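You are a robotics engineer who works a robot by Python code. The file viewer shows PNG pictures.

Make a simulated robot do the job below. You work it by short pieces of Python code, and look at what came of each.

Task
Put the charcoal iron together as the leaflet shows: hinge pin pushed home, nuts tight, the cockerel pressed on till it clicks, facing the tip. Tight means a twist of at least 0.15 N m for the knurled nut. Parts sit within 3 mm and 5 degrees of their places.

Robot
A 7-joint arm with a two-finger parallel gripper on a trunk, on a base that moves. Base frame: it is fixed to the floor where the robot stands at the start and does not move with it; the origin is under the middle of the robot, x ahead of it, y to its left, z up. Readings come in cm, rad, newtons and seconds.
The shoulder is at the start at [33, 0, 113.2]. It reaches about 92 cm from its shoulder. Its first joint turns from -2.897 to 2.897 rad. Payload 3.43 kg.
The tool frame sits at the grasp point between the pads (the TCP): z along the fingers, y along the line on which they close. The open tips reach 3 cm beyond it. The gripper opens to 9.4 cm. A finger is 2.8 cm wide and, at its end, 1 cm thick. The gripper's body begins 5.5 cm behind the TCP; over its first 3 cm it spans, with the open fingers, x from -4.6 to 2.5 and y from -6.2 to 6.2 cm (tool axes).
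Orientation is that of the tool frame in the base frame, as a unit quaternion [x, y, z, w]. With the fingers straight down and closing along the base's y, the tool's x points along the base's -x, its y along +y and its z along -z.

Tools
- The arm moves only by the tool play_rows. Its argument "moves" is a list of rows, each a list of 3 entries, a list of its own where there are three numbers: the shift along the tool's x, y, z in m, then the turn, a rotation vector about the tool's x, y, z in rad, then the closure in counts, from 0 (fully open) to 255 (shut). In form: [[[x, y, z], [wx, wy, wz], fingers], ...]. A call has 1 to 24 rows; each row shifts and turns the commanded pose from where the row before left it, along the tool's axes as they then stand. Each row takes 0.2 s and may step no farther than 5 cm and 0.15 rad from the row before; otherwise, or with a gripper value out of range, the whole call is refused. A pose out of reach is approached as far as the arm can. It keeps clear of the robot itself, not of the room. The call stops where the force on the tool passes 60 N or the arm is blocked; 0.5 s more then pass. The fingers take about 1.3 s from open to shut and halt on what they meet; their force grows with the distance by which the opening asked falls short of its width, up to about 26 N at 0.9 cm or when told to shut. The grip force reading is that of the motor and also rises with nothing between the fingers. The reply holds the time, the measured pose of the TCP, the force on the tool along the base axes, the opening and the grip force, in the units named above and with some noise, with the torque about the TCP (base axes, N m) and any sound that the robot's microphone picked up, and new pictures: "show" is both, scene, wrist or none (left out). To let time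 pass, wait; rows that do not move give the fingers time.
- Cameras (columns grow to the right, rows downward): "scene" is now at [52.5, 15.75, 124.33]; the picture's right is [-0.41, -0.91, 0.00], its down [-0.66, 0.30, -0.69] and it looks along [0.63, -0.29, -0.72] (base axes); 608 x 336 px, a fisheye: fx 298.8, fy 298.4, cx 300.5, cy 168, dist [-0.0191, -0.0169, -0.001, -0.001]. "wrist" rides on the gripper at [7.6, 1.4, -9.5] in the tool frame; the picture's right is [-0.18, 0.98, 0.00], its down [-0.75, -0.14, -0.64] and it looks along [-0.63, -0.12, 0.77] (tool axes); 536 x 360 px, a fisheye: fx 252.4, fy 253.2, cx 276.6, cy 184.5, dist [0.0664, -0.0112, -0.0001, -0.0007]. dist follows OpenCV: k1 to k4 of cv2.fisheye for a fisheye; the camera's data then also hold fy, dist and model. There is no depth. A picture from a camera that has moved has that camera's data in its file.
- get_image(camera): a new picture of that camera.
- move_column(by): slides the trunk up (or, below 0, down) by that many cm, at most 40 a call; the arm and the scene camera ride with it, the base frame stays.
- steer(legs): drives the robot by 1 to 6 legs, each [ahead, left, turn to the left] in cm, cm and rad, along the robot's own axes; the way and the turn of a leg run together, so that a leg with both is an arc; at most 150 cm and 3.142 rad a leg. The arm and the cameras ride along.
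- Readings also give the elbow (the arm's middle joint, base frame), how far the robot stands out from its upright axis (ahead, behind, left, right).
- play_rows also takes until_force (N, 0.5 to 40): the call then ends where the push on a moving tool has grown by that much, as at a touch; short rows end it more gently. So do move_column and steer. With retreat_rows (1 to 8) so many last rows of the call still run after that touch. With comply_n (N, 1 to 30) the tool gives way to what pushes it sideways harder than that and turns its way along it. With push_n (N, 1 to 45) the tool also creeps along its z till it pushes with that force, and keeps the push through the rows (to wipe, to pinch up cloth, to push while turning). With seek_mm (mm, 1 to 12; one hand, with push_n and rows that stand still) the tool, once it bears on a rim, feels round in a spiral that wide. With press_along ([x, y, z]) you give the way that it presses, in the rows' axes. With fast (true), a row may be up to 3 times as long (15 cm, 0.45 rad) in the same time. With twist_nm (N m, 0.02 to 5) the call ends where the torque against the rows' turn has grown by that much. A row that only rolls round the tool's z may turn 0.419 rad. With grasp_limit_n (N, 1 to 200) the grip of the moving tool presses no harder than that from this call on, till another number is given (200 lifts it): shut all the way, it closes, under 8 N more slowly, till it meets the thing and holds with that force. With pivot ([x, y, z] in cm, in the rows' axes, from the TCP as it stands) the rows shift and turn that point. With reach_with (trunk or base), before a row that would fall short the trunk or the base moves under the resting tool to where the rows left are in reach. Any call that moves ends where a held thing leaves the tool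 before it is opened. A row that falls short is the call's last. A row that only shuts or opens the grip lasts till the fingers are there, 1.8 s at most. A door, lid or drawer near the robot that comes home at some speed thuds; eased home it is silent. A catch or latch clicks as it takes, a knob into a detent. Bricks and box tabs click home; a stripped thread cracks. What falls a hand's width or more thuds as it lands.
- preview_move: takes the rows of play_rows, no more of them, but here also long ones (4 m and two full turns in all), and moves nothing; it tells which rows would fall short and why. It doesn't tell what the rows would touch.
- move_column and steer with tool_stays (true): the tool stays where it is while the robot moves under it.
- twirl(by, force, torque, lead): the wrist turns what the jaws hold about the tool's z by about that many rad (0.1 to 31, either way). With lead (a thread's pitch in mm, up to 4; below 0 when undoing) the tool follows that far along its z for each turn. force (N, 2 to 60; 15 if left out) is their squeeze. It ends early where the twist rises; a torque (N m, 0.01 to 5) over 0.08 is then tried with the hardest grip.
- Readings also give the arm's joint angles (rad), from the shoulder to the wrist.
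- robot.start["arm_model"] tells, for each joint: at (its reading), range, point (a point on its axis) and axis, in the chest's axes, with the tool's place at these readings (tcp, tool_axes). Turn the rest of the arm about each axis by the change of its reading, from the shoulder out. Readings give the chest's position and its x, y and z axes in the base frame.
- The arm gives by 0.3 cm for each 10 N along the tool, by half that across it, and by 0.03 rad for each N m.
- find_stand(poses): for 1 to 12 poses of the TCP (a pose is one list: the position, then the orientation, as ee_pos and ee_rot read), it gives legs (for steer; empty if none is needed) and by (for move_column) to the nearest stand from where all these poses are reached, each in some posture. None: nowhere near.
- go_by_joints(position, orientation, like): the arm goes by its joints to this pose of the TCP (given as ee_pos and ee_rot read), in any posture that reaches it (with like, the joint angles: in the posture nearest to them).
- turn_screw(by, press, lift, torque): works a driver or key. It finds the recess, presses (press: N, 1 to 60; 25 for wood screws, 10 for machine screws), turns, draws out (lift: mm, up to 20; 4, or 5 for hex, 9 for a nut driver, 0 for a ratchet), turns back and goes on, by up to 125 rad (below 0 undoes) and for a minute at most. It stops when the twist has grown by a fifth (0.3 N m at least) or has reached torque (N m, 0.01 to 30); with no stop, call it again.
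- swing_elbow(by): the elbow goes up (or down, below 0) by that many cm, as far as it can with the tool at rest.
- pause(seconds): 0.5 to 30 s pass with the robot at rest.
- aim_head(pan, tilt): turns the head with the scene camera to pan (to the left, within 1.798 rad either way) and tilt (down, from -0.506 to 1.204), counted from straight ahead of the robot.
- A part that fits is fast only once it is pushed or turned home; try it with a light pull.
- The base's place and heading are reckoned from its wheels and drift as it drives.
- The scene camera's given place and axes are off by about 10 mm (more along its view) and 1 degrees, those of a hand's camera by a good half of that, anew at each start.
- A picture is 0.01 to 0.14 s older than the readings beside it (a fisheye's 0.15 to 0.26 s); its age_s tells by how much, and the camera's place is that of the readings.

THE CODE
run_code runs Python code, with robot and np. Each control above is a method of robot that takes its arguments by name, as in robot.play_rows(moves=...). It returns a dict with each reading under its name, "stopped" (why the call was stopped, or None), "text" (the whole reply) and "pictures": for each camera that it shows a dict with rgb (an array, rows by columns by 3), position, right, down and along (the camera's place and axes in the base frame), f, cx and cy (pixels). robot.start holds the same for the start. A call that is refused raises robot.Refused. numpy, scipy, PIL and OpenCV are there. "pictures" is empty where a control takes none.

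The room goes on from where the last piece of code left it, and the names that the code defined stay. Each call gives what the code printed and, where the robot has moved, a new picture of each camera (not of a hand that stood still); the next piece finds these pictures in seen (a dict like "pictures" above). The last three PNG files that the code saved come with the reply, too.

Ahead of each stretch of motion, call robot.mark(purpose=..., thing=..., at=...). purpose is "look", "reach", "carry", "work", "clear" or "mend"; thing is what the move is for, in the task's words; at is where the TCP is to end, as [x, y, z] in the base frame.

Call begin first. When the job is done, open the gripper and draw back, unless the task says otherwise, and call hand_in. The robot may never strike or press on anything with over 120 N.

Request:
begin()

```text
The code runs in /workdir/runs/start0.
time_s: 0.0
ee_pos: [37.73, -32.1, 112.92]
ee_rot: [0.0, 1.0, 0.0, -0.001]
ft_force: [1.0, -0.4, 0.2]
torque: [0.01, 0.02, 0.0]
opening: 9.4
grasp_force: 0.0
joint angles: [0.468, 1.66, 1.028, 2.028, -1.918, -2.007, -2.599]
elbow: [64.16, -19.32, 118.33]
trunk travel left (down, up): [-32.7, 28.3]
robot x, y, heading: [-0.12, -0.05, 0.001]
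stands out: [72.1, 45.0, 29.0, 42.9]
chest position: [33.13, -0.07, 113.06]
chest axes: [[1.0, 0.0, -0.0002], [0.0, 1.0, 0.0001], [0.0002, -0.0001, 1.0]]
head pan, tilt: [-0.426, 0.805]
at 0 s; pictures: scene, wrist
```

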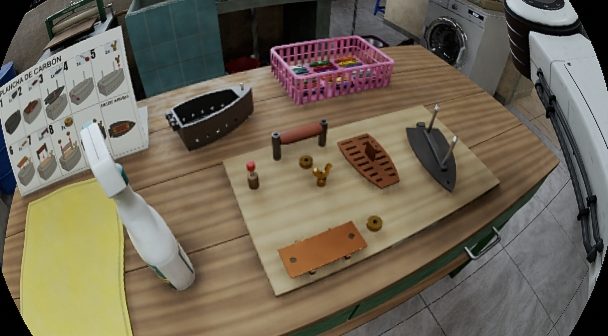

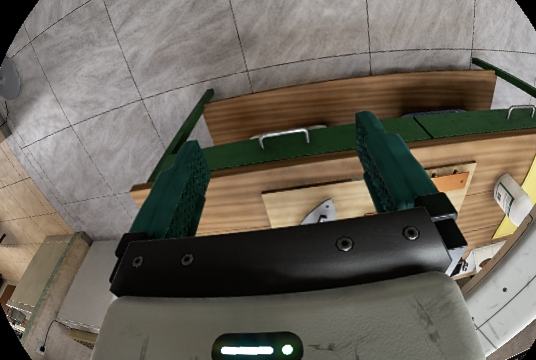

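```python
from PIL import Image
import cv2, os
print(os.getcwd())
s=robot.start
for k,v in s.items():
    if k!='pictures': print(k, v)
for k,p in s['pictures'].items():
    print(k,{a:(b if a!='rgb' else b.shape) for a,b in p.items()})
im=s['pictures']['scene']['rgb']
Image.fromarray(im).resize((1824,1008),Image.LANCZOS).save('s0.png')
Image.fromarray(im[15:205,0:160]).resize((160*6,190*6),Image.LANCZOS).save('s0l.png')
```

```text
/workdir/runs/start0
stopped None
text time_s: 0.0
ee_pos: [37.73, -32.1, 112.92]
ee_rot: [0.0, 1.0, 0.0, -0.001]
ft_force: [1.0, -0.4, 0.2]
torque: [0.01, 0.02, 0.0]
opening: 9.4
grasp_force: 0.0
joint angles: [0.468, 1.66, 1.028, 2.028, -1.918, -2.007, -2.599]
elbow: [64.16, -19.32, 118.33]
trunk travel left (down, up): [-32.7, 28.3]
robot x, y, heading: [-0.12, -0.05, 0.001]
stands out: [72.1, 45.0, 29.0, 42.9]
chest position: [33.13, -0.07, 113.06]
chest axes: [[1.0, 0.0, -0.0002], [0.0, 1.0, 0.0001], [0.0002, -0.0001, 1.0]]
head pan, tilt: [-0.426, 0.805]
time_s 0.0
ee_pos [37.73, -32.1, 112.92]
ee_rot [0.0, 1.0, 0.0, -0.001]
ft_force [1.0, -0.4, 0.2]
torque [0.01, 0.02, 0.0]
opening 9.4
grasp_force 0.0
joint angles [0.468, 1.66, 1.028, 2.028, -1.918, -2.007, -2.599]
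elbow [64.16, -19.32, 118.33]
trunk travel left (down, up) [-32.7, 28.3]
robot x, y, heading [-0.12, -0.05, 0.001]
stands out [72.1, 45.0, 29.0, 42.9]
chest position [33.13, -0.07, 113.06]
chest axes [[1.0, 0.0, -0.0002], [0.0, 1.0, 0.0001], [0.0002, -0.0001, 1.0]]
head pan, tilt [-0.426, 0.805]
arm_model {'at': [0.46775, 1.66051, 1.0273, 2.02877, -1.91777, -2.00661, -2.59914], 'range': [[-2.86234, 2.86234], [-1.15192, 2.16421], [-2.56563, 2.56563], [0.03491, 2.56563], [-2.86234, 2.86234], [-2.00713, 2.00713], [-3.00197, 3.00197]], 'point': [[-0.02, 0.01, 10.03], [-0.02, 0.01, 0.03], [9.88, -4.99, 1.03], [31.36, -19.44, 5.29], [25.47, -27.11, 10.89], [4.77, -32.05, 20.34], [4.76, -32.05, 13.34]], 'axis': [[0.0002, -0.0001, -1.0], [-0.4508, -0.8926, 0.0], [0.889, -0.449, 0.0898], [-0.1645, -0.4962, -0.8525], [-0.7764, -0.468, 0.4222], [-0.5163, 0.8564, 0.0], [-0.0001, -0.0001, -1.0]], 'slides': [False, False, False, False, False, False, False], 'tcp': [4.76, -32.05, -0.16], 'tool_axes': [[-1.0, 0.0, 0.0001], [0.0, 1.0, -0.0001], [-0.0001, -0.0001, -1.0]]}
scene {'position': array([ 52.5 ,  15.75, 124.33]), 'right': array([-0.4124, -0.911 ,  0.    ]), 'down': array([-0.6563,  0.2971, -0.6935]), 'along': array([ 0.6318, -0.286 , -0.7204]), 'f': 298.8, 'cx': 300.5, 'cy': 168.0, 'fy': 298.4, 'dist': array([-0.0191, -0.0169, -0.001 , -0.001 ]), 'model': 'fisheye', 'age_s': 0.189, 'rgb': (336, 608, 3)}
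wrist {'position': array([ 30.05, -30.58, 122.49]), 'right': array([ 0.1842,  0.9829, -0.0015]), 'down': array([ 0.7536, -0.1401,  0.6423]), 'along': array([ 0.6311, -0.1194, -0.7664]), 'f': 252.4, 'cx': 276.6, 'cy': 184.5, 'fy': 253.2, 'dist': array([ 0.0664, -0.0112, -0.0001, -0.0007]), 'model': 'fisheye', 'age_s': 0.247, 'rgb': (360, 536, 3)}
at 0 s; pictures: s0.png, s0l.png
```

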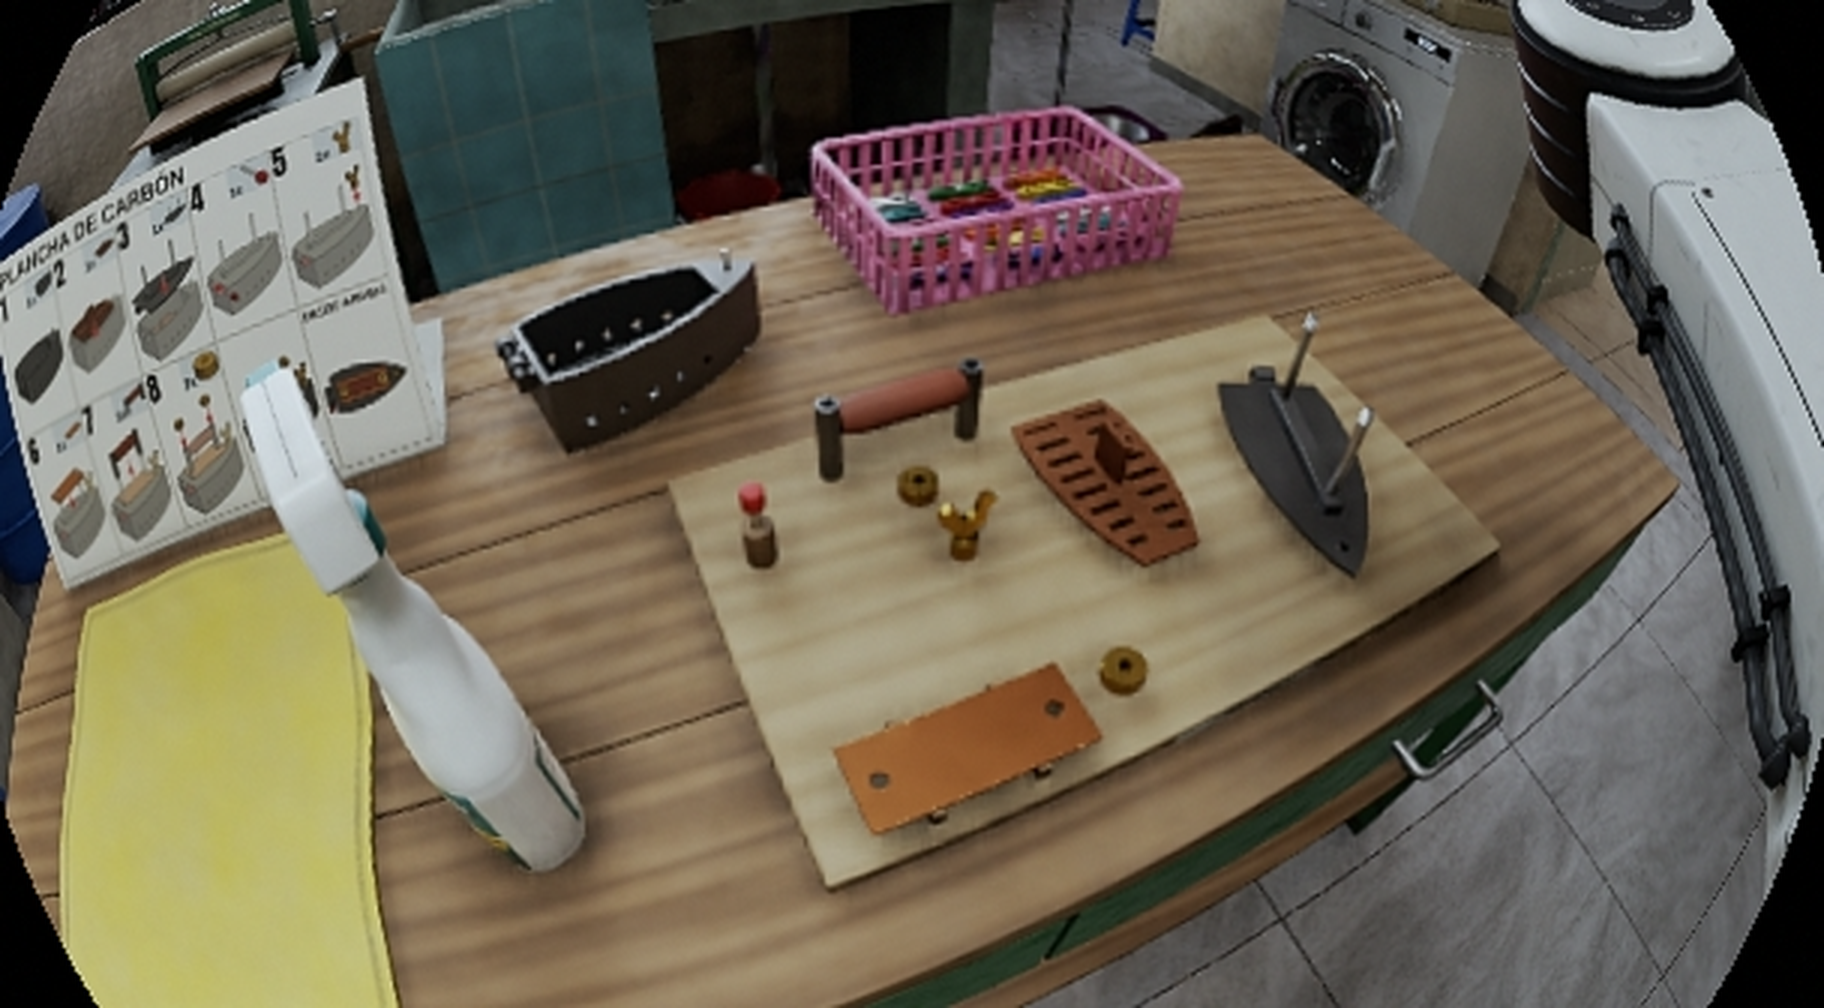

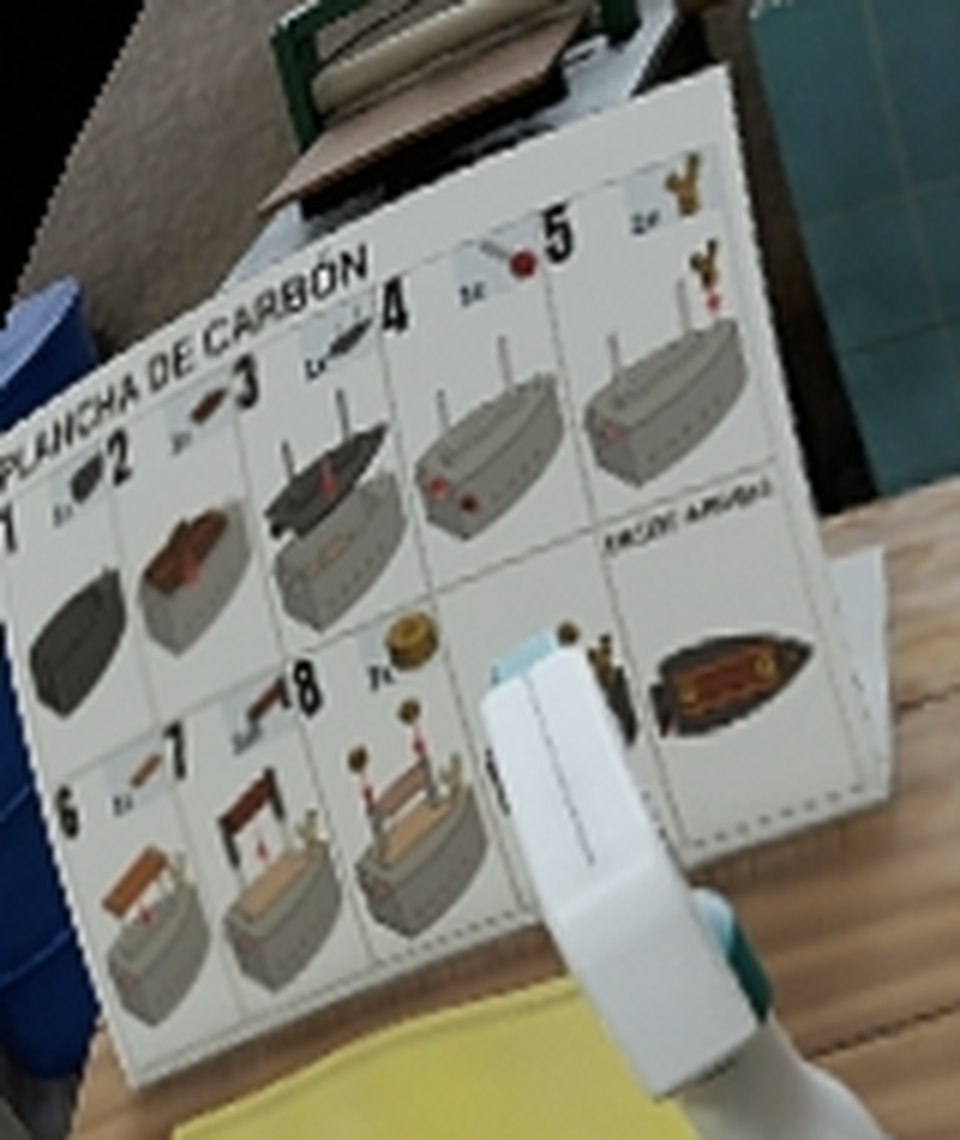

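```python
from scipy.spatial.transform import Rotation as Rot
from PIL import ImageDraw
def camR(c): return np.array([c['right'],c['down'],c['along']],float).T
def proj(c,P):
    P=np.asarray(P,float); q=(P-np.array(c['position']))@camR(c)
    r=np.hypot(q[...,0],q[...,1]); th=np.arctan2(r,q[...,2]); k=c['dist']
    td=th*(1+k[0]*th**2+k[1]*th**4+k[2]*th**6+k[3]*th**8)
    s=td/np.maximum(r,1e-9)
    return np.stack([c['cx']+c['f']*q[...,0]*s,c['cy']+c['fy']*q[...,1]*s],-1)
def ray(c,uv):
    uv=np.asarray(uv,float); x=(uv[...,0]-c['cx'])/c['f']; y=(uv[...,1]-c['cy'])/c['fy']
    td=np.hypot(x,y); th=td.copy(); k=c['dist']
    for i in range(20):
        f=th*(1+k[0]*th**2+k[1]*th**4+k[2]*th**6+k[3]*th**8)-td
        th=th-f/(1+3*k[0]*th**2+5*k[1]*th**4+7*k[2]*th**6+9*k[3]*th**8)
    s=np.sin(th)/np.maximum(td,1e-9)
    return np.stack([x*s,y*s,np.cos(th)],-1)@camR(c).T
def onz(c,uv,z):
    d=ray(c,uv); p=np.array(c['position'],float)
    return p+d*((z-p[2])/d[...,2])[...,None]
def tri(obs):
    A=np.zeros((3,3));b=np.zeros(3)
    for c,uv in obs:
        d=ray(c,uv);M=np.eye(3)-np.outer(d,d);A+=M;b+=M@np.array(c['position'])
    P=np.linalg.solve(A,b)
    return P,[np.round(proj(c,P)-np.array(uv),1) for c,uv in obs]
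def avg(cam,n=6):
    L=[robot.get_image(camera=cam)['pictures'][cam] for i in range(n)]
    c=dict(L[-1]); c['rgb']=np.mean([l['rgb'].astype(float) for l in L],0).round().astype(np.uint8)
    for k in ['position','right','down','along']: c[k]=np.mean([l[k] for l in L],0)
    return c
def crop(c,box,name,sc=None,gamma=1.0,pts=None,grid=10):
    x0,y0,x1,y1=box
    sc=sc or int(1400/max(x1-x0,(y1-y0)*1.3))
    a=c['rgb'][y0:y1,x0:x1]; a=(255*(a/255.)**gamma).astype(np.uint8)
    im=Image.fromarray(a).resize(((x1-x0)*sc,(y1-y0)*sc),Image.BICUBIC); d=ImageDraw.Draw(im)
    for x in range(-(-x0//grid)*grid,x1,grid):
        X=(x-x0+.5)*sc; d.line([X,0,X,8],fill=(0,255,255)); d.text((X+2,8),str(x),fill=(0,255,255))
        for y in range(-(-y0//grid)*grid,y1,grid):
            Y=(y-y0+.5)*sc; d.ellipse([X-1,Y-1,X+1,Y+1],fill=(0,255,255))
    for y in range(-(-y0//grid)*grid,y1,grid):
        Y=(y-y0+.5)*sc; d.line([0,Y,8,Y],fill=(0,255,255)); d.text((10,Y-5),str(y),fill=(0,255,255))
    if pts is not None:
        for u,v in proj(c,np.array(pts,float).reshape(-1,3)):
            X=(u-x0+.5)*sc;Y=(v-y0+.5)*sc; d.ellipse([X-1.5,Y-1.5,X+1.5,Y+1.5],fill=(0,255,0))
    im.save(name)
S0=avg('scene');W0=avg('wrist')
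crop(S0,(155,70,275,160),'a.png',gamma=.6)
crop(S0,(390,90,510,210),'b.png',gamma=.7)
crop(W0,(240,110,536,260),'c.png',gamma=.8)
print(S0['position'],W0['position'])
```

```text
[ 52.5   15.75 124.33] [ 30.05 -30.58 122.49]
at 0 s; pictures: a.png, b.png, c.png
```

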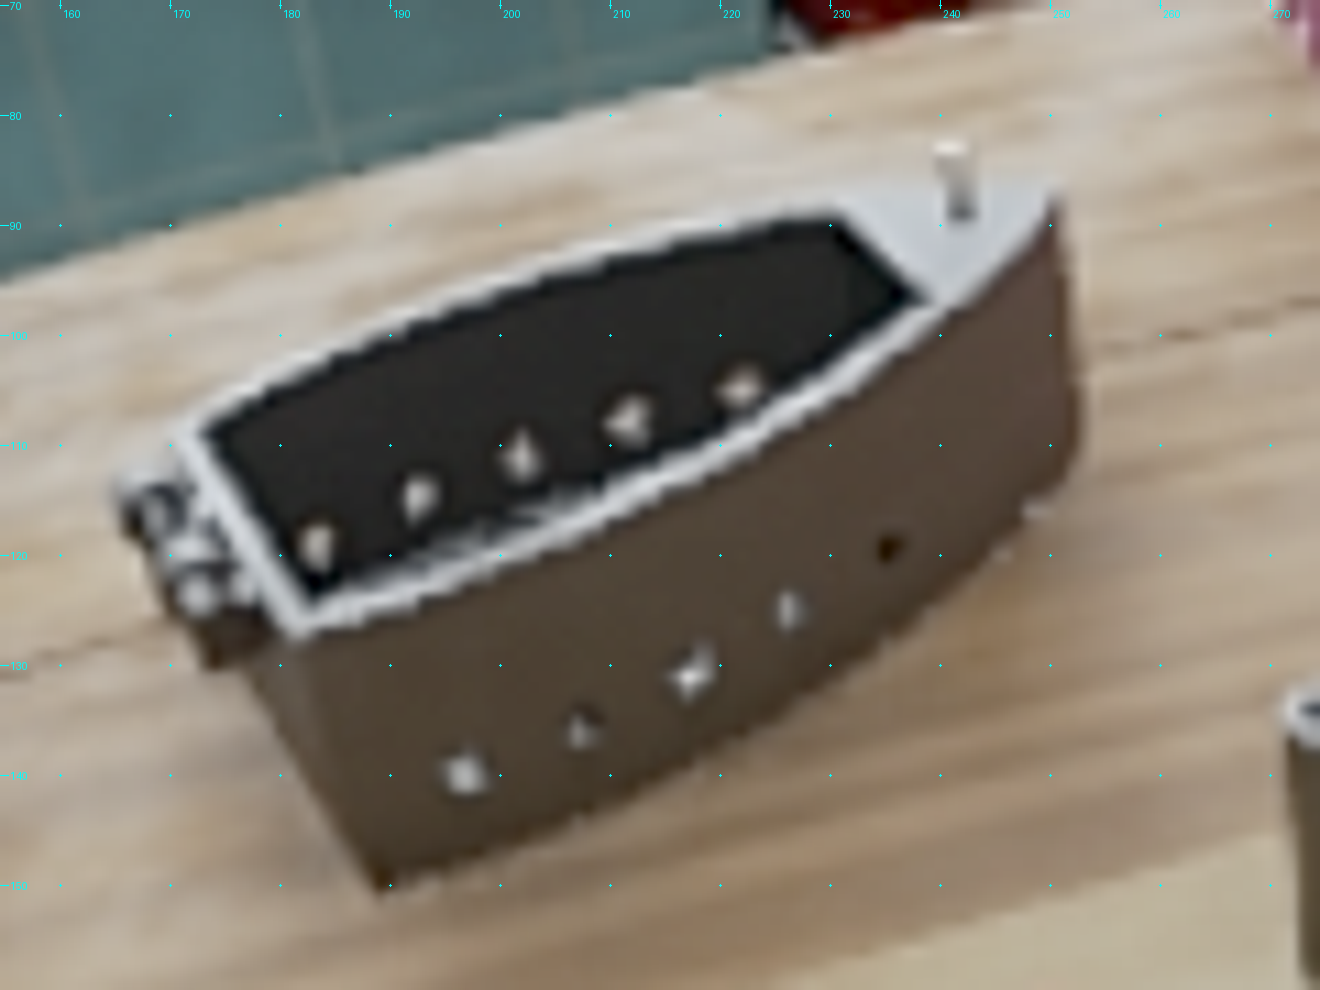

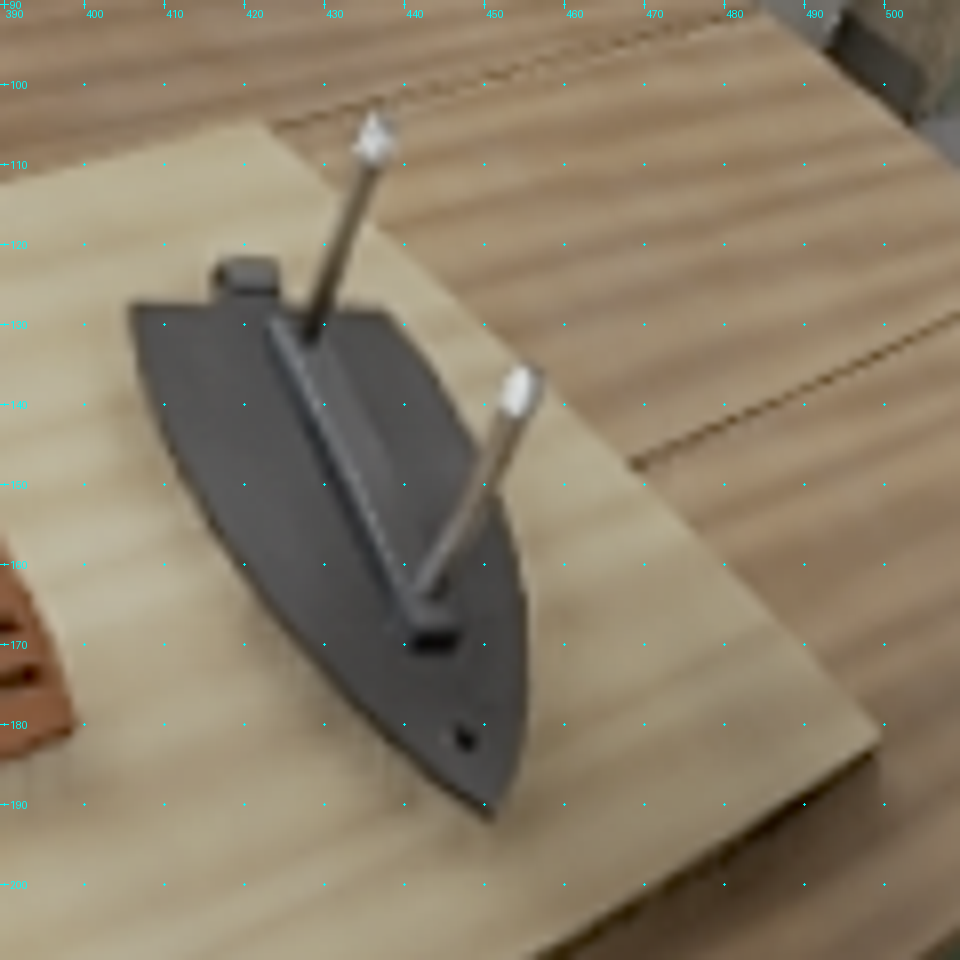

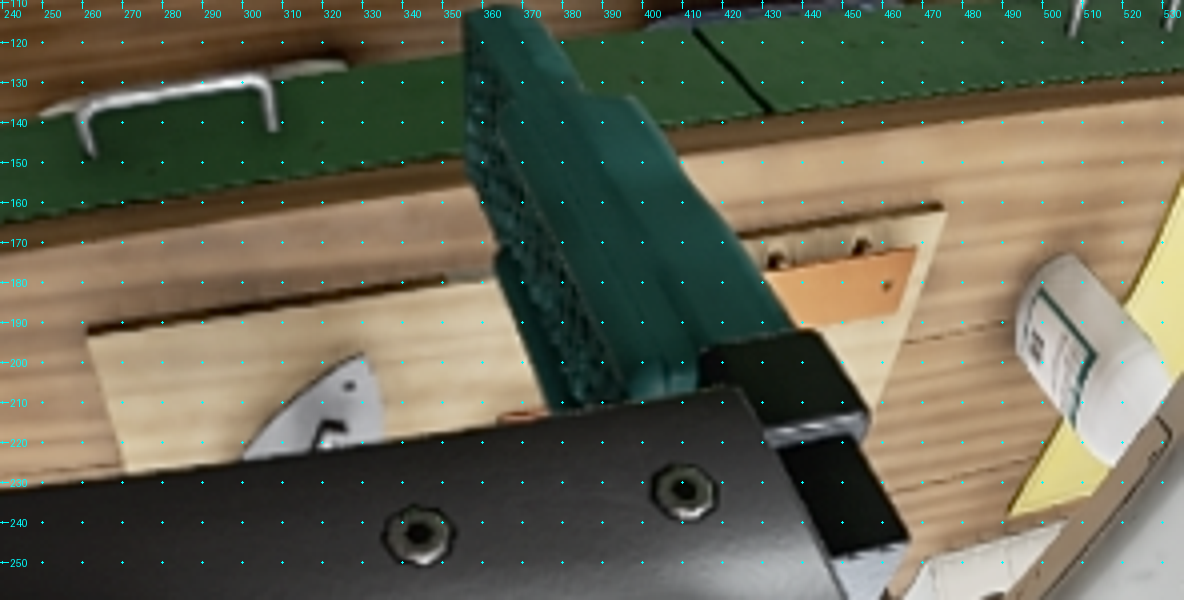

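```python
print(tri([(S0,(499.3,182)),(W0,(261.3,193.5))]))
print(tri([(S0,(447.5,182)),(W0,(326.7,206))]))
print(tri([(S0,(276,294.5)),(W0,(475.5,162.3))]))
print(tri([(S0,(292.5,259.5)),(W0,(461,180.7))]))
crop(S0,(235,110,345,200),'a.png',gamma=.7)
crop(S0,(265,205,395,300),'b.png',gamma=.7)
crop(S0,(325,120,415,200),'c.png',gamma=.7)
```

```text
(array([ 67.33912651, -41.25635556,  80.41816073]), [array([0. , 2.4]), array([-0.4,  2.4])])
(array([ 73.17559952, -26.91894633,  81.43346702]), [array([-0. ,  2.9]), array([-0.5,  2.6])])
(array([68.28975525, 12.8153069 , 79.03025322]), [array([-0. ,  2.4]), array([-0.5,  1.5])])
(array([72.1319462 ,  8.27005206, 80.83482215]), [array([-0. ,  2.9]), array([-0.5,  1.9])])
at 0 s; pictures: a.png, b.png, c.png
```

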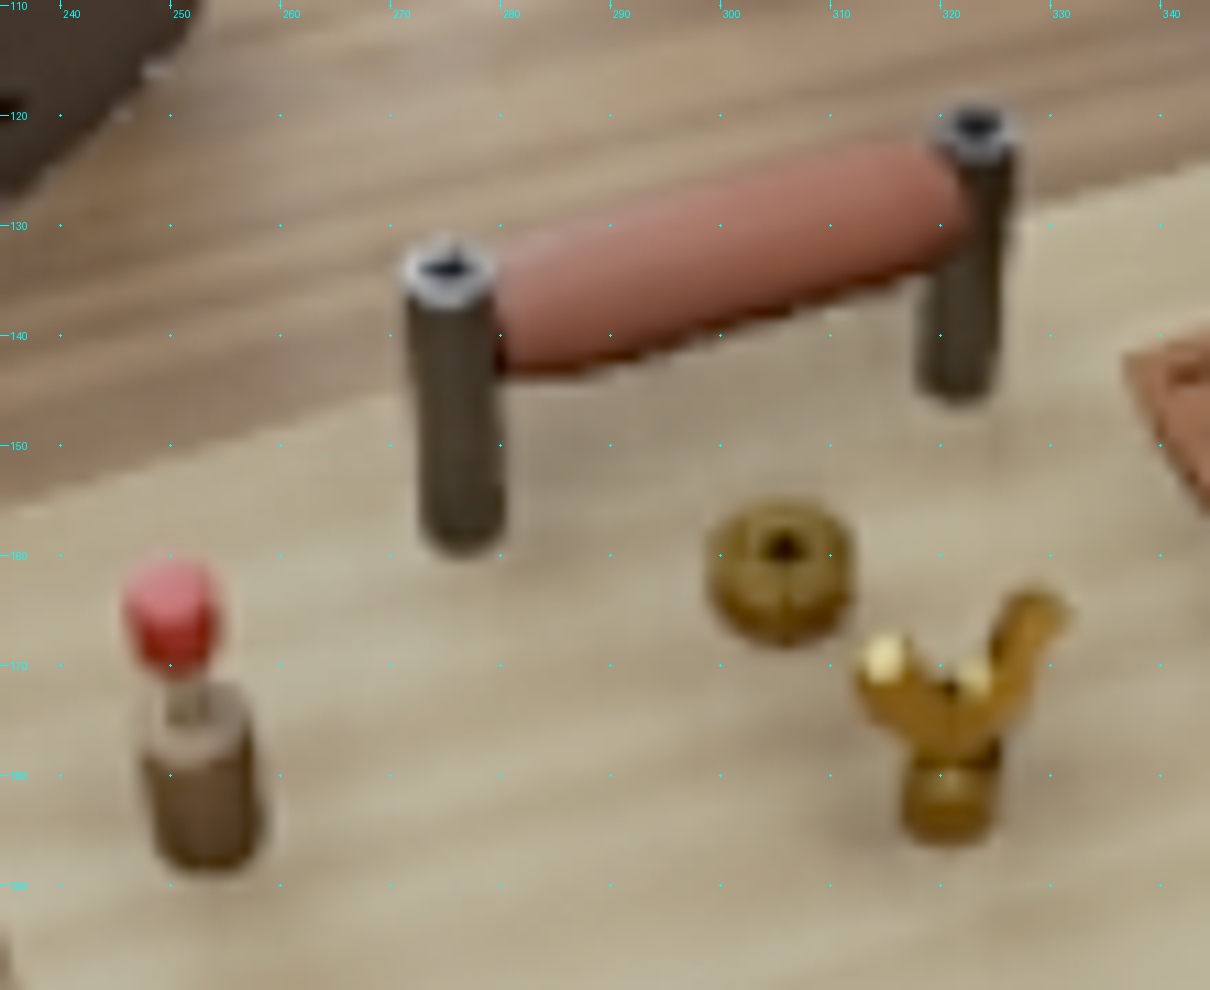

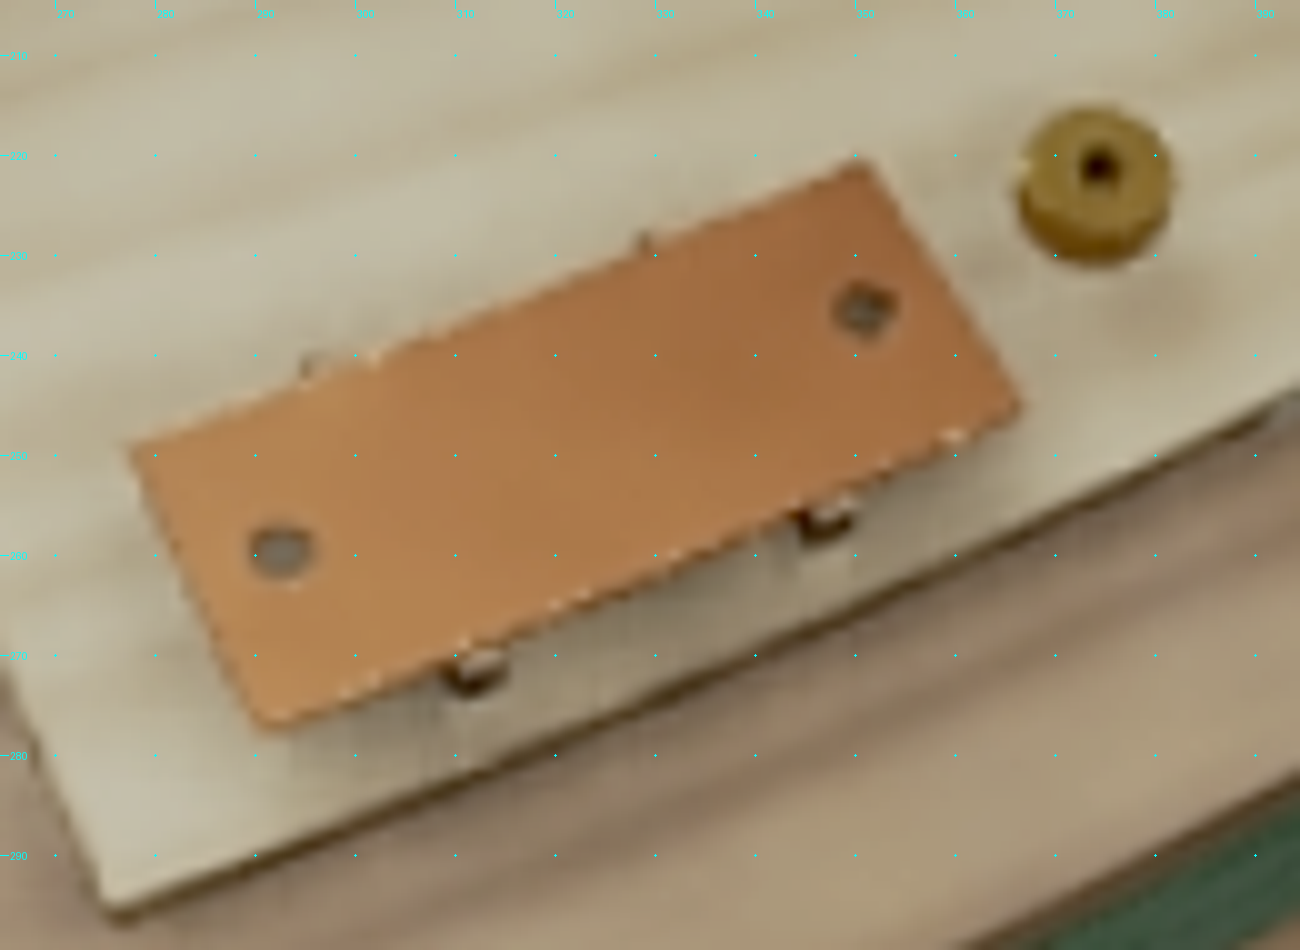

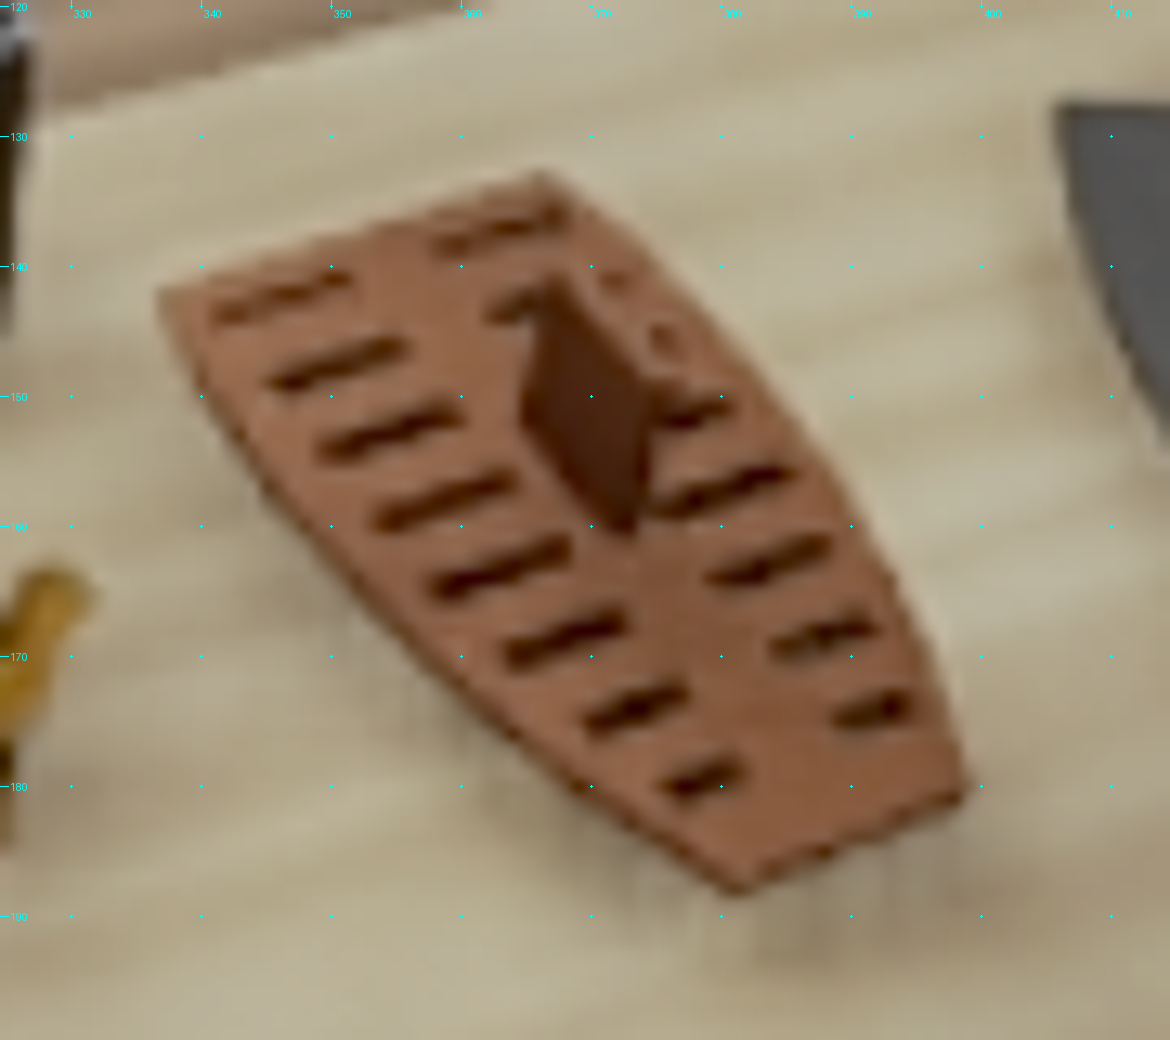

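```python
def ortho(c,z,xr,yr,name,ppc=None,gamma=.8,grid=None,pts=None,ret=False):
    # top view: up = +x, left = +y
    ppc=ppc or 1200/max(xr[1]-xr[0],yr[1]-yr[0])
    xs=xr[1]-(np.arange(int((xr[1]-xr[0])*ppc))+.5)/ppc; ys=yr[1]-(np.arange(int((yr[1]-yr[0])*ppc))+.5)/ppc
    X,Y=np.meshgrid(xs,ys,indexing='ij'); uv=proj(c,np.stack([X,Y,0*X+z],-1)).astype(np.float32)
    a=cv2.remap(c['rgb'],uv[...,0],uv[...,1],cv2.INTER_CUBIC); a=(255*(a/255.)**gamma).astype(np.uint8)
    im=Image.fromarray(a); d=ImageDraw.Draw(im)
    grid=grid or (1 if ppc>40 else 5)
    for x in np.arange(np.ceil(xr[0]/grid)*grid,xr[1],grid):
        d.text((2,(xr[1]-x)*ppc-5),'%g'%x,fill=(0,255,255))
        for y in np.arange(np.ceil(yr[0]/grid)*grid,yr[1],grid):
            U=(yr[1]-y)*ppc;V=(xr[1]-x)*ppc; d.ellipse([U-1,V-1,U+1,V+1],fill=(0,255,255))
    for y in np.arange(np.ceil(yr[0]/grid)*grid,yr[1],grid): d.text(((yr[1]-y)*ppc-5,2),'%g'%y,fill=(0,255,255))
    if pts is not None:
        for p in np.array(pts).reshape(-1,np.shape(pts)[-1]):
            U=(yr[1]-p[1])*ppc;V=(xr[1]-p[0])*ppc; d.ellipse([U-2,V-2,U+2,V+2],fill=(0,255,0))
    if name: im.save(name)
    if ret: return im
ortho(S0,79.7,(55,135),(-55,60),'a.png')
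for n,uv,z in [('body rear near bottom',(189,150.5),79),('body tip bottom',(252.5,111),79),('leaf L',(22,196),79),('leaf R',(148,147),79),('bottle',(181,275),79),('basket',(297,104),79),('basket',(390,85),79)]:
    print(n,onz(S0,uv,z))
robot.mark(purpose='look',thing='leaflet',at=[37.7,-32.1,112.9])
r=robot.aim_head(pan=0.05,tilt=0.66)
print(r['text'])
S1=avg('scene',8)
print(S1['position'])
```

```text
body rear near bottom [108.33703808  19.35969029  79.        ]
body tip bottom [116.64792138   0.68637899  79.        ]
leaf L [115.10199462  75.37726875  79.        ]
leaf R [114.81712057  29.74855766  79.        ]
bottle [77.6073917  26.67386776 79.        ]
basket [114.60436918 -11.32223187  79.        ]
basket [113.62248744 -42.70564692  79.        ]
time_s: 1.3
ee_pos: [37.73, -32.1, 112.92]
ee_rot: [0.0, 1.0, 0.0, -0.001]
ft_force: [-0.3, 0.4, 0.4]
torque: [0.05, 0.01, 0.0]
opening: 9.4
grasp_force: 0.0
joint angles: [0.468, 1.66, 1.028, 2.028, -1.918, -2.007, -2.599]
elbow: [64.16, -19.32, 118.33]
trunk travel left (down, up): [-32.7, 28.3]
robot x, y, heading: [-0.12, -0.05, 0.001]
stands out: [72.1, 45.0, 29.0, 42.9]
chest position: [33.13, -0.07, 113.06]
chest axes: [[1.0, 0.0, -0.0002], [0.0, 1.0, 0.0001], [0.0002, -0.0001, 1.0]]
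head pan, tilt: [0.049, 0.658]
[ 54.05  19.97 125.71]
at 1 s; pictures: scene, wrist, a.png
```

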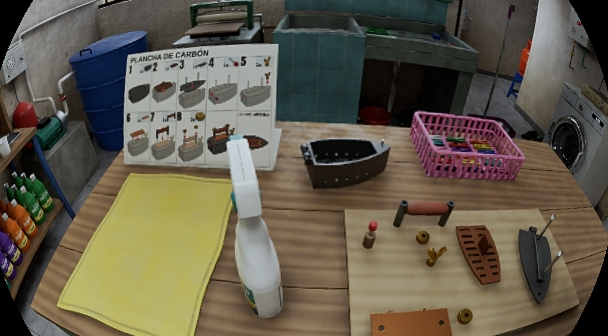

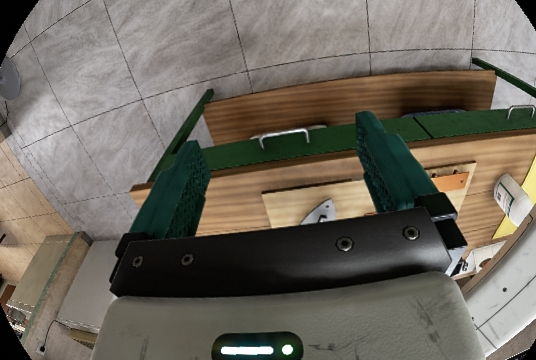

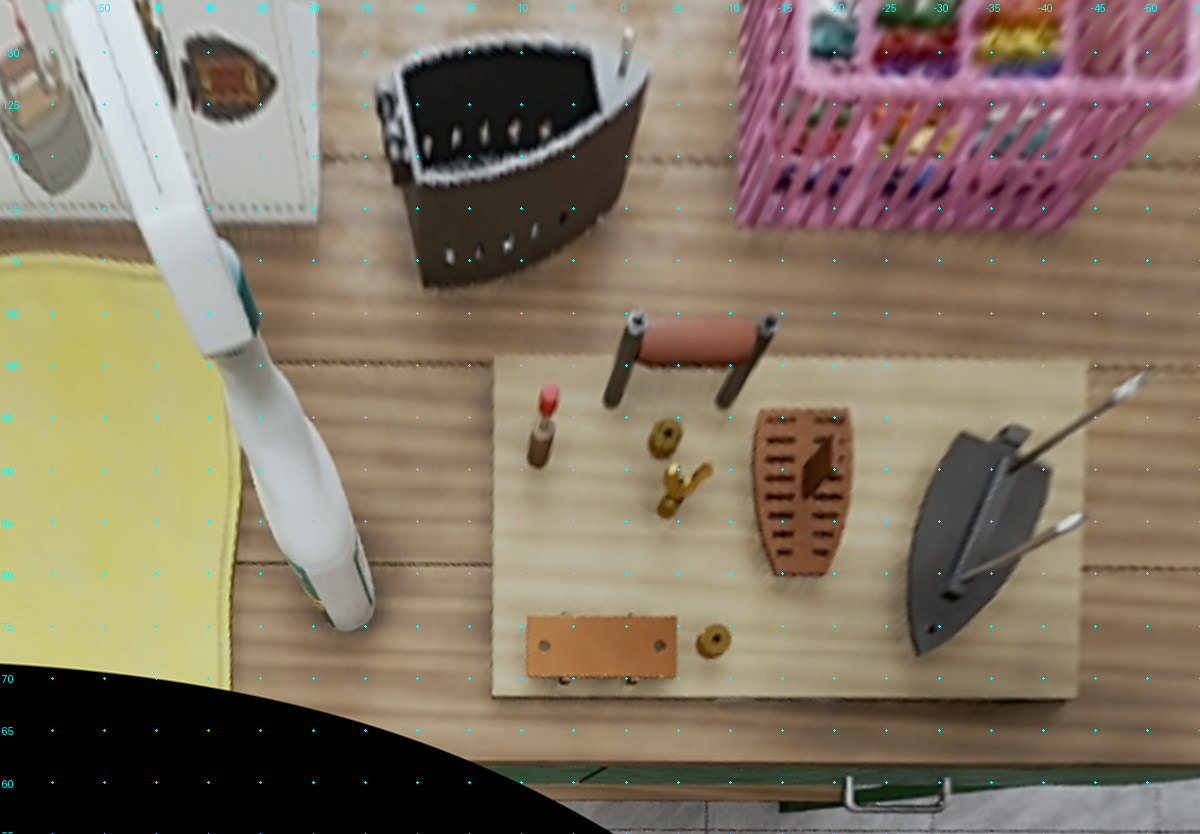

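```python
crop(S1,(120,48,205,112),'a.png',grid=100,sc=16)
crop(S1,(198,44,283,112),'b.png',grid=100,sc=16)
crop(S1,(120,105,283,172),'c.png',grid=100,sc=11)
```

```text
at 1 s; pictures: a.png, b.png, c.png
```

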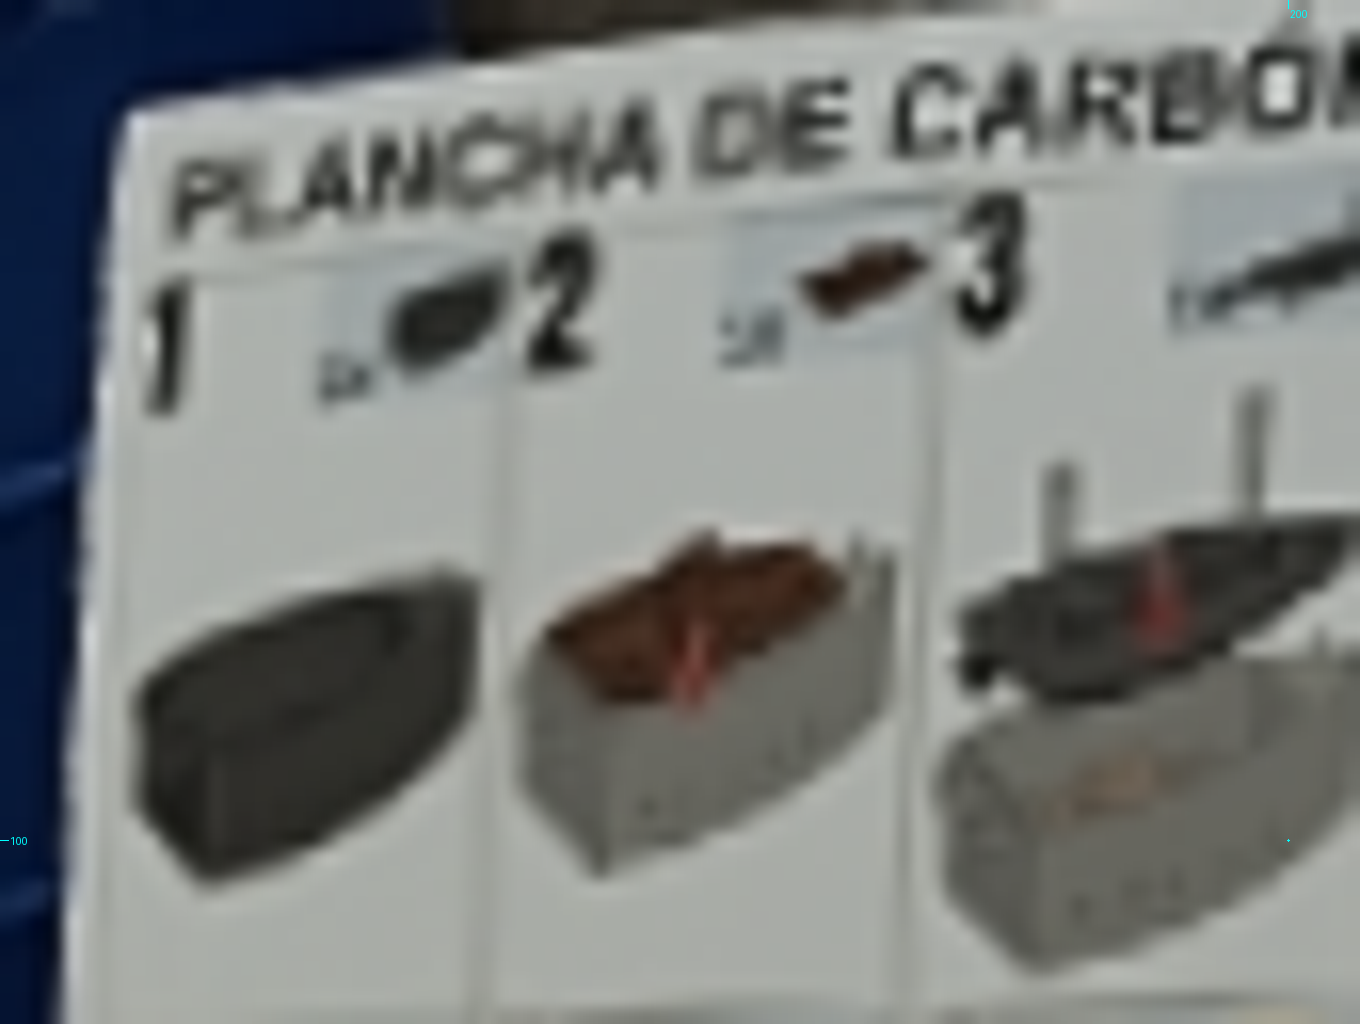

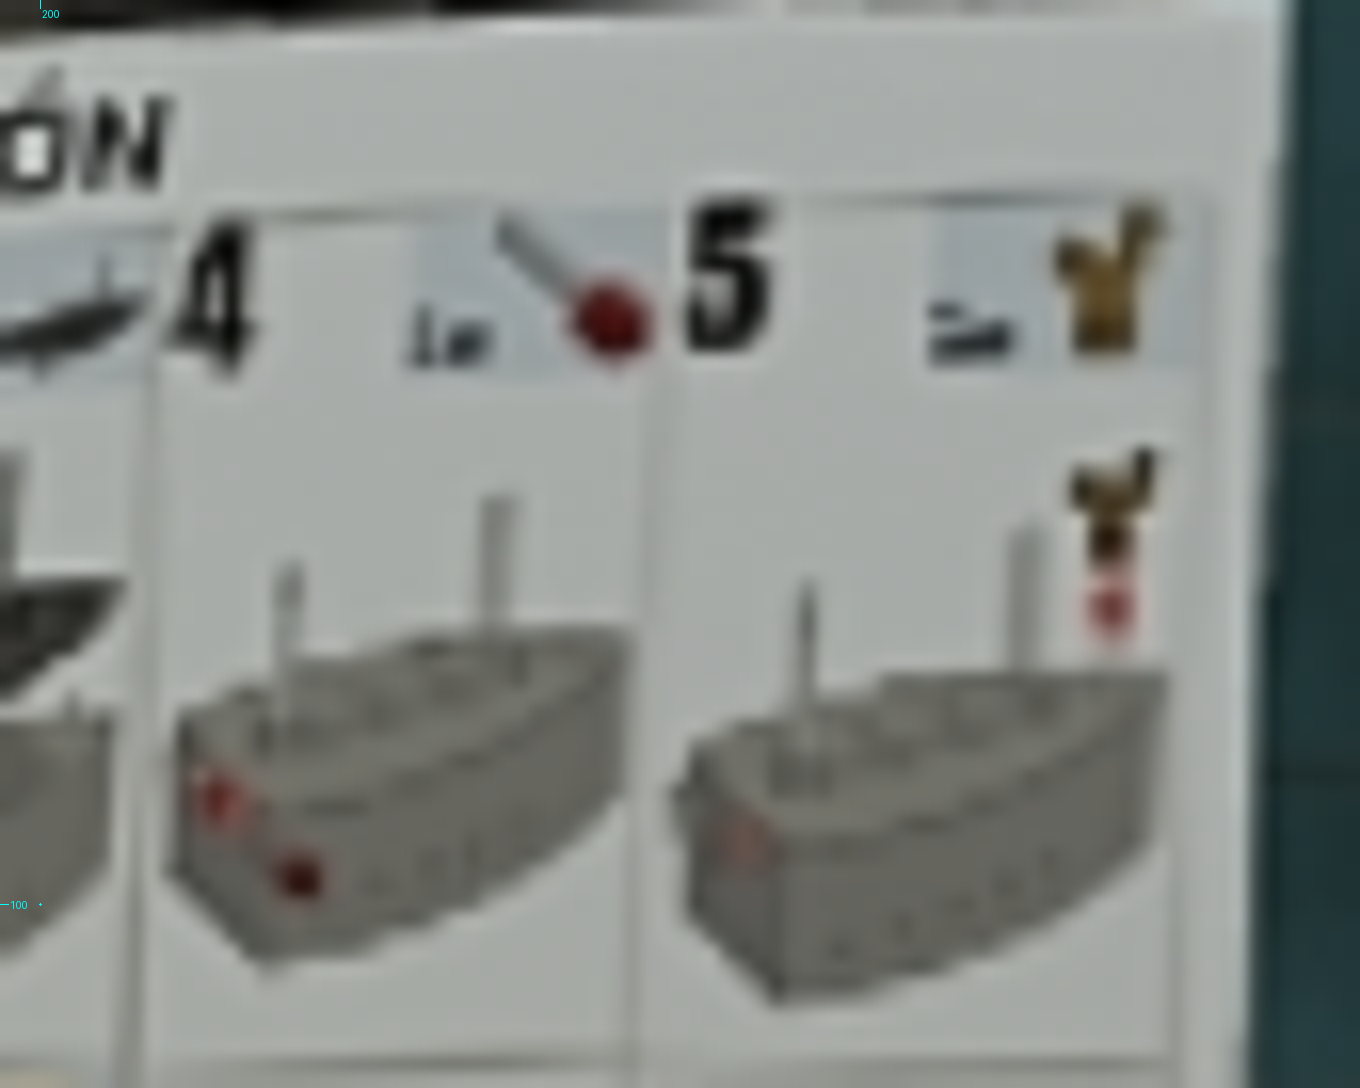

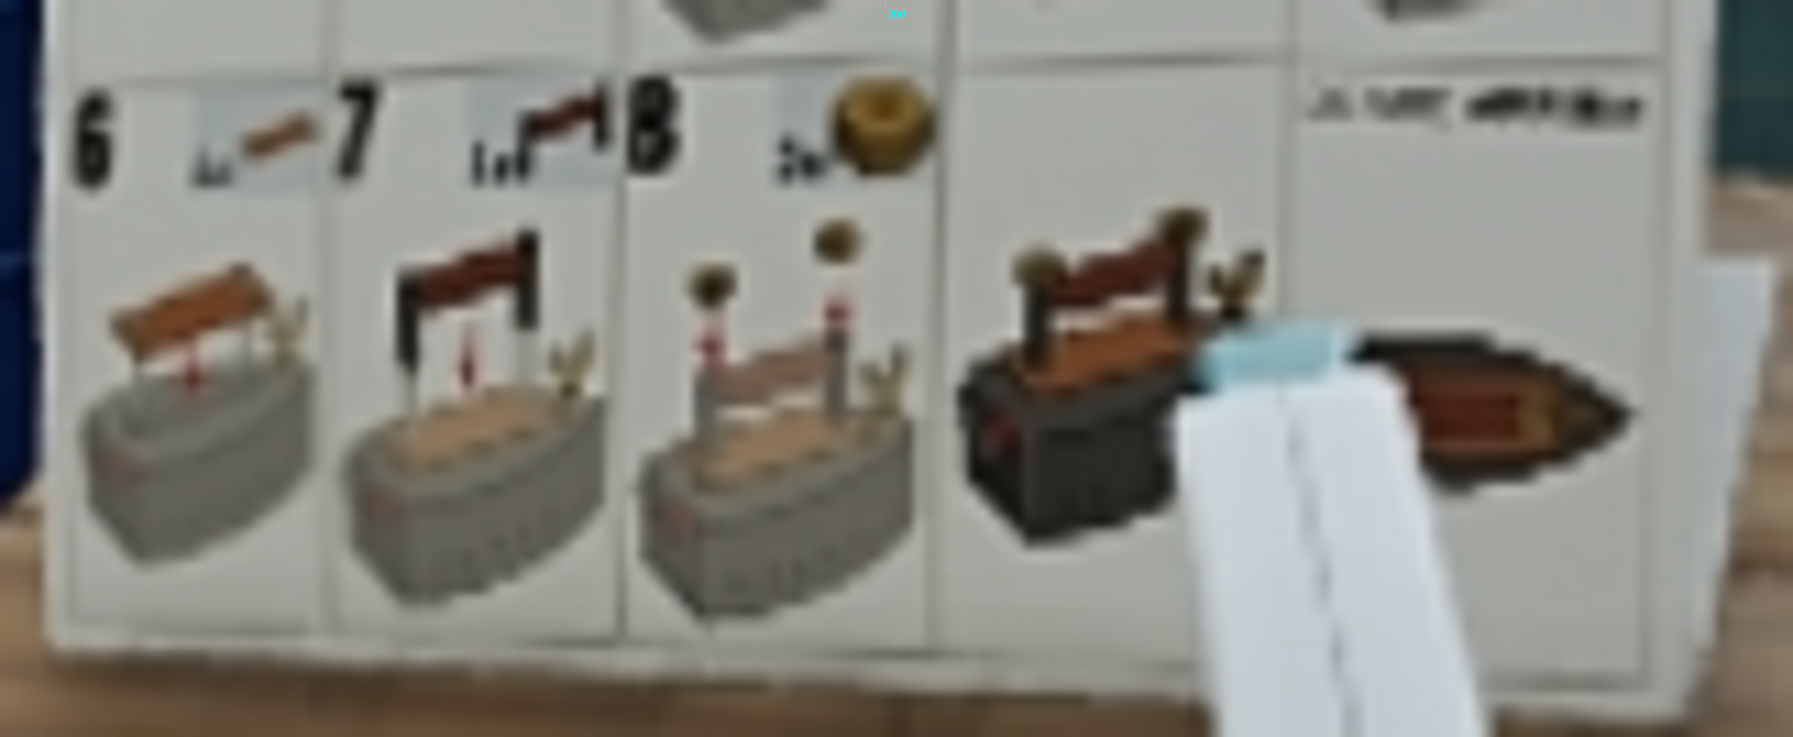

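```python
crop(W0,(110,40,536,220),'a.png',gamma=.6,sc=4,grid=20)
print('leg foot',onz(W0,(210,91),0),onz(W0,(473,58),0))
for z in (10,15,20,25,30): print(z,onz(W0,(205,104),z),onz(W0,(495,71),z))
AM=robot.start['arm_model']
q0=np.array(AM['at']);AX=np.array(AM['axis']);PT=np.array(AM['point']);RG=np.array(AM['range'])
AX/=np.linalg.norm(AX,axis=1)[:,None]
def fk(q):
    R=np.eye(3);t=np.zeros(3);pts=[]
    for i in range(7):
        pts.append(R@PT[i]+t)
        Ri=Rot.from_rotvec(AX[i]*(q[i]-q0[i])).as_matrix()
        t=R@(PT[i]-Ri@PT[i])+t;R=R@Ri
    return R@np.array(AM['tcp'])+t,R@np.array(AM['tool_axes']).T,np.array(pts)
print(fk(np.zeros(7)))
def Rdown(yaw,tilt=0):
    # yaw: heading of tool x (camera side) in degrees
    a=np.radians(yaw);x=np.array([np.cos(a),np.sin(a),0]);z=np.array([0,0,-1.]);y=np.cross(z,x)
    return np.array([x,y,z]).T@Rot.from_rotvec([0,np.radians(tilt),0]).as_matrix()
def Q(R): return Rot.from_matrix(R).as_quat().tolist()
poses=[[114,10,84]+Q(Rdown(100)),[115,5,105]+Q(Rdown(100)),[116,2,91]+Q(Rdown(100)),[89,-17,83]+Q(Rdown(0)),[82,-33,83]+Q(Rdown(0)),[72,2,83]+Q(Rdown(90))]
try: print(robot.find_stand(poses=poses))
except Exception as e: print(e)
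```

```text
leg foot [ 6.43551475e+01 -7.14381717e+01  1.42108547e-14] [ 6.32325827e+01  7.05251395e+01 -1.42108547e-14]
10 [ 67.23401809 -72.53679385  10.        ] [67.34960648 79.1860559  10.        ]
15 [ 65.58124815 -70.67188168  15.        ] [65.69169883 74.30713084 15.        ]
20 [ 63.92847821 -68.80696952  20.        ] [64.03379117 69.42820579 20.        ]
25 [ 62.27570827 -66.94205736  25.        ] [62.37588351 64.54928073 25.        ]
30 [ 60.62293833 -65.0771452   30.        ] [60.71797585 59.67035568 30.        ]
(array([ 1.52492547e-02, -6.46555099e+00, -9.04705910e+01]), array([[-9.99999949e-01,  1.17739144e-04,  3.14431748e-04],
       [ 1.17717178e-04,  9.99999997e-01, -3.80764677e-05],
       [-3.14436226e-04, -3.80394482e-05, -9.99999960e-01]]), array([[-2.00000000e-02,  1.00000000e-02,  1.00300000e+01],
       [-2.02360492e-02,  8.99082683e-03,  3.00000537e-02],
       [-1.81994955e-02,  7.78718994e-03, -1.11059774e+01],
       [ 3.73910893e+00, -2.52304359e-04, -3.70717832e+01],
       [-1.01459014e-02, -2.26891313e-03, -4.75990850e+01],
       [-1.49691627e-04, -6.46071885e+00, -6.99705942e+01],
       [ 9.65426737e-03, -6.46638680e+00, -7.69705922e+01]]))
{'stopped': None, 'text': 'legs: [[30.0, -15.0, 0.0]]\nby: 0.0', 'legs': [[30.0, -15.0, 0.0]], 'by': 0.0, 'pictures': {}}
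at 1 s; pictures: scene, wrist, a.png
```

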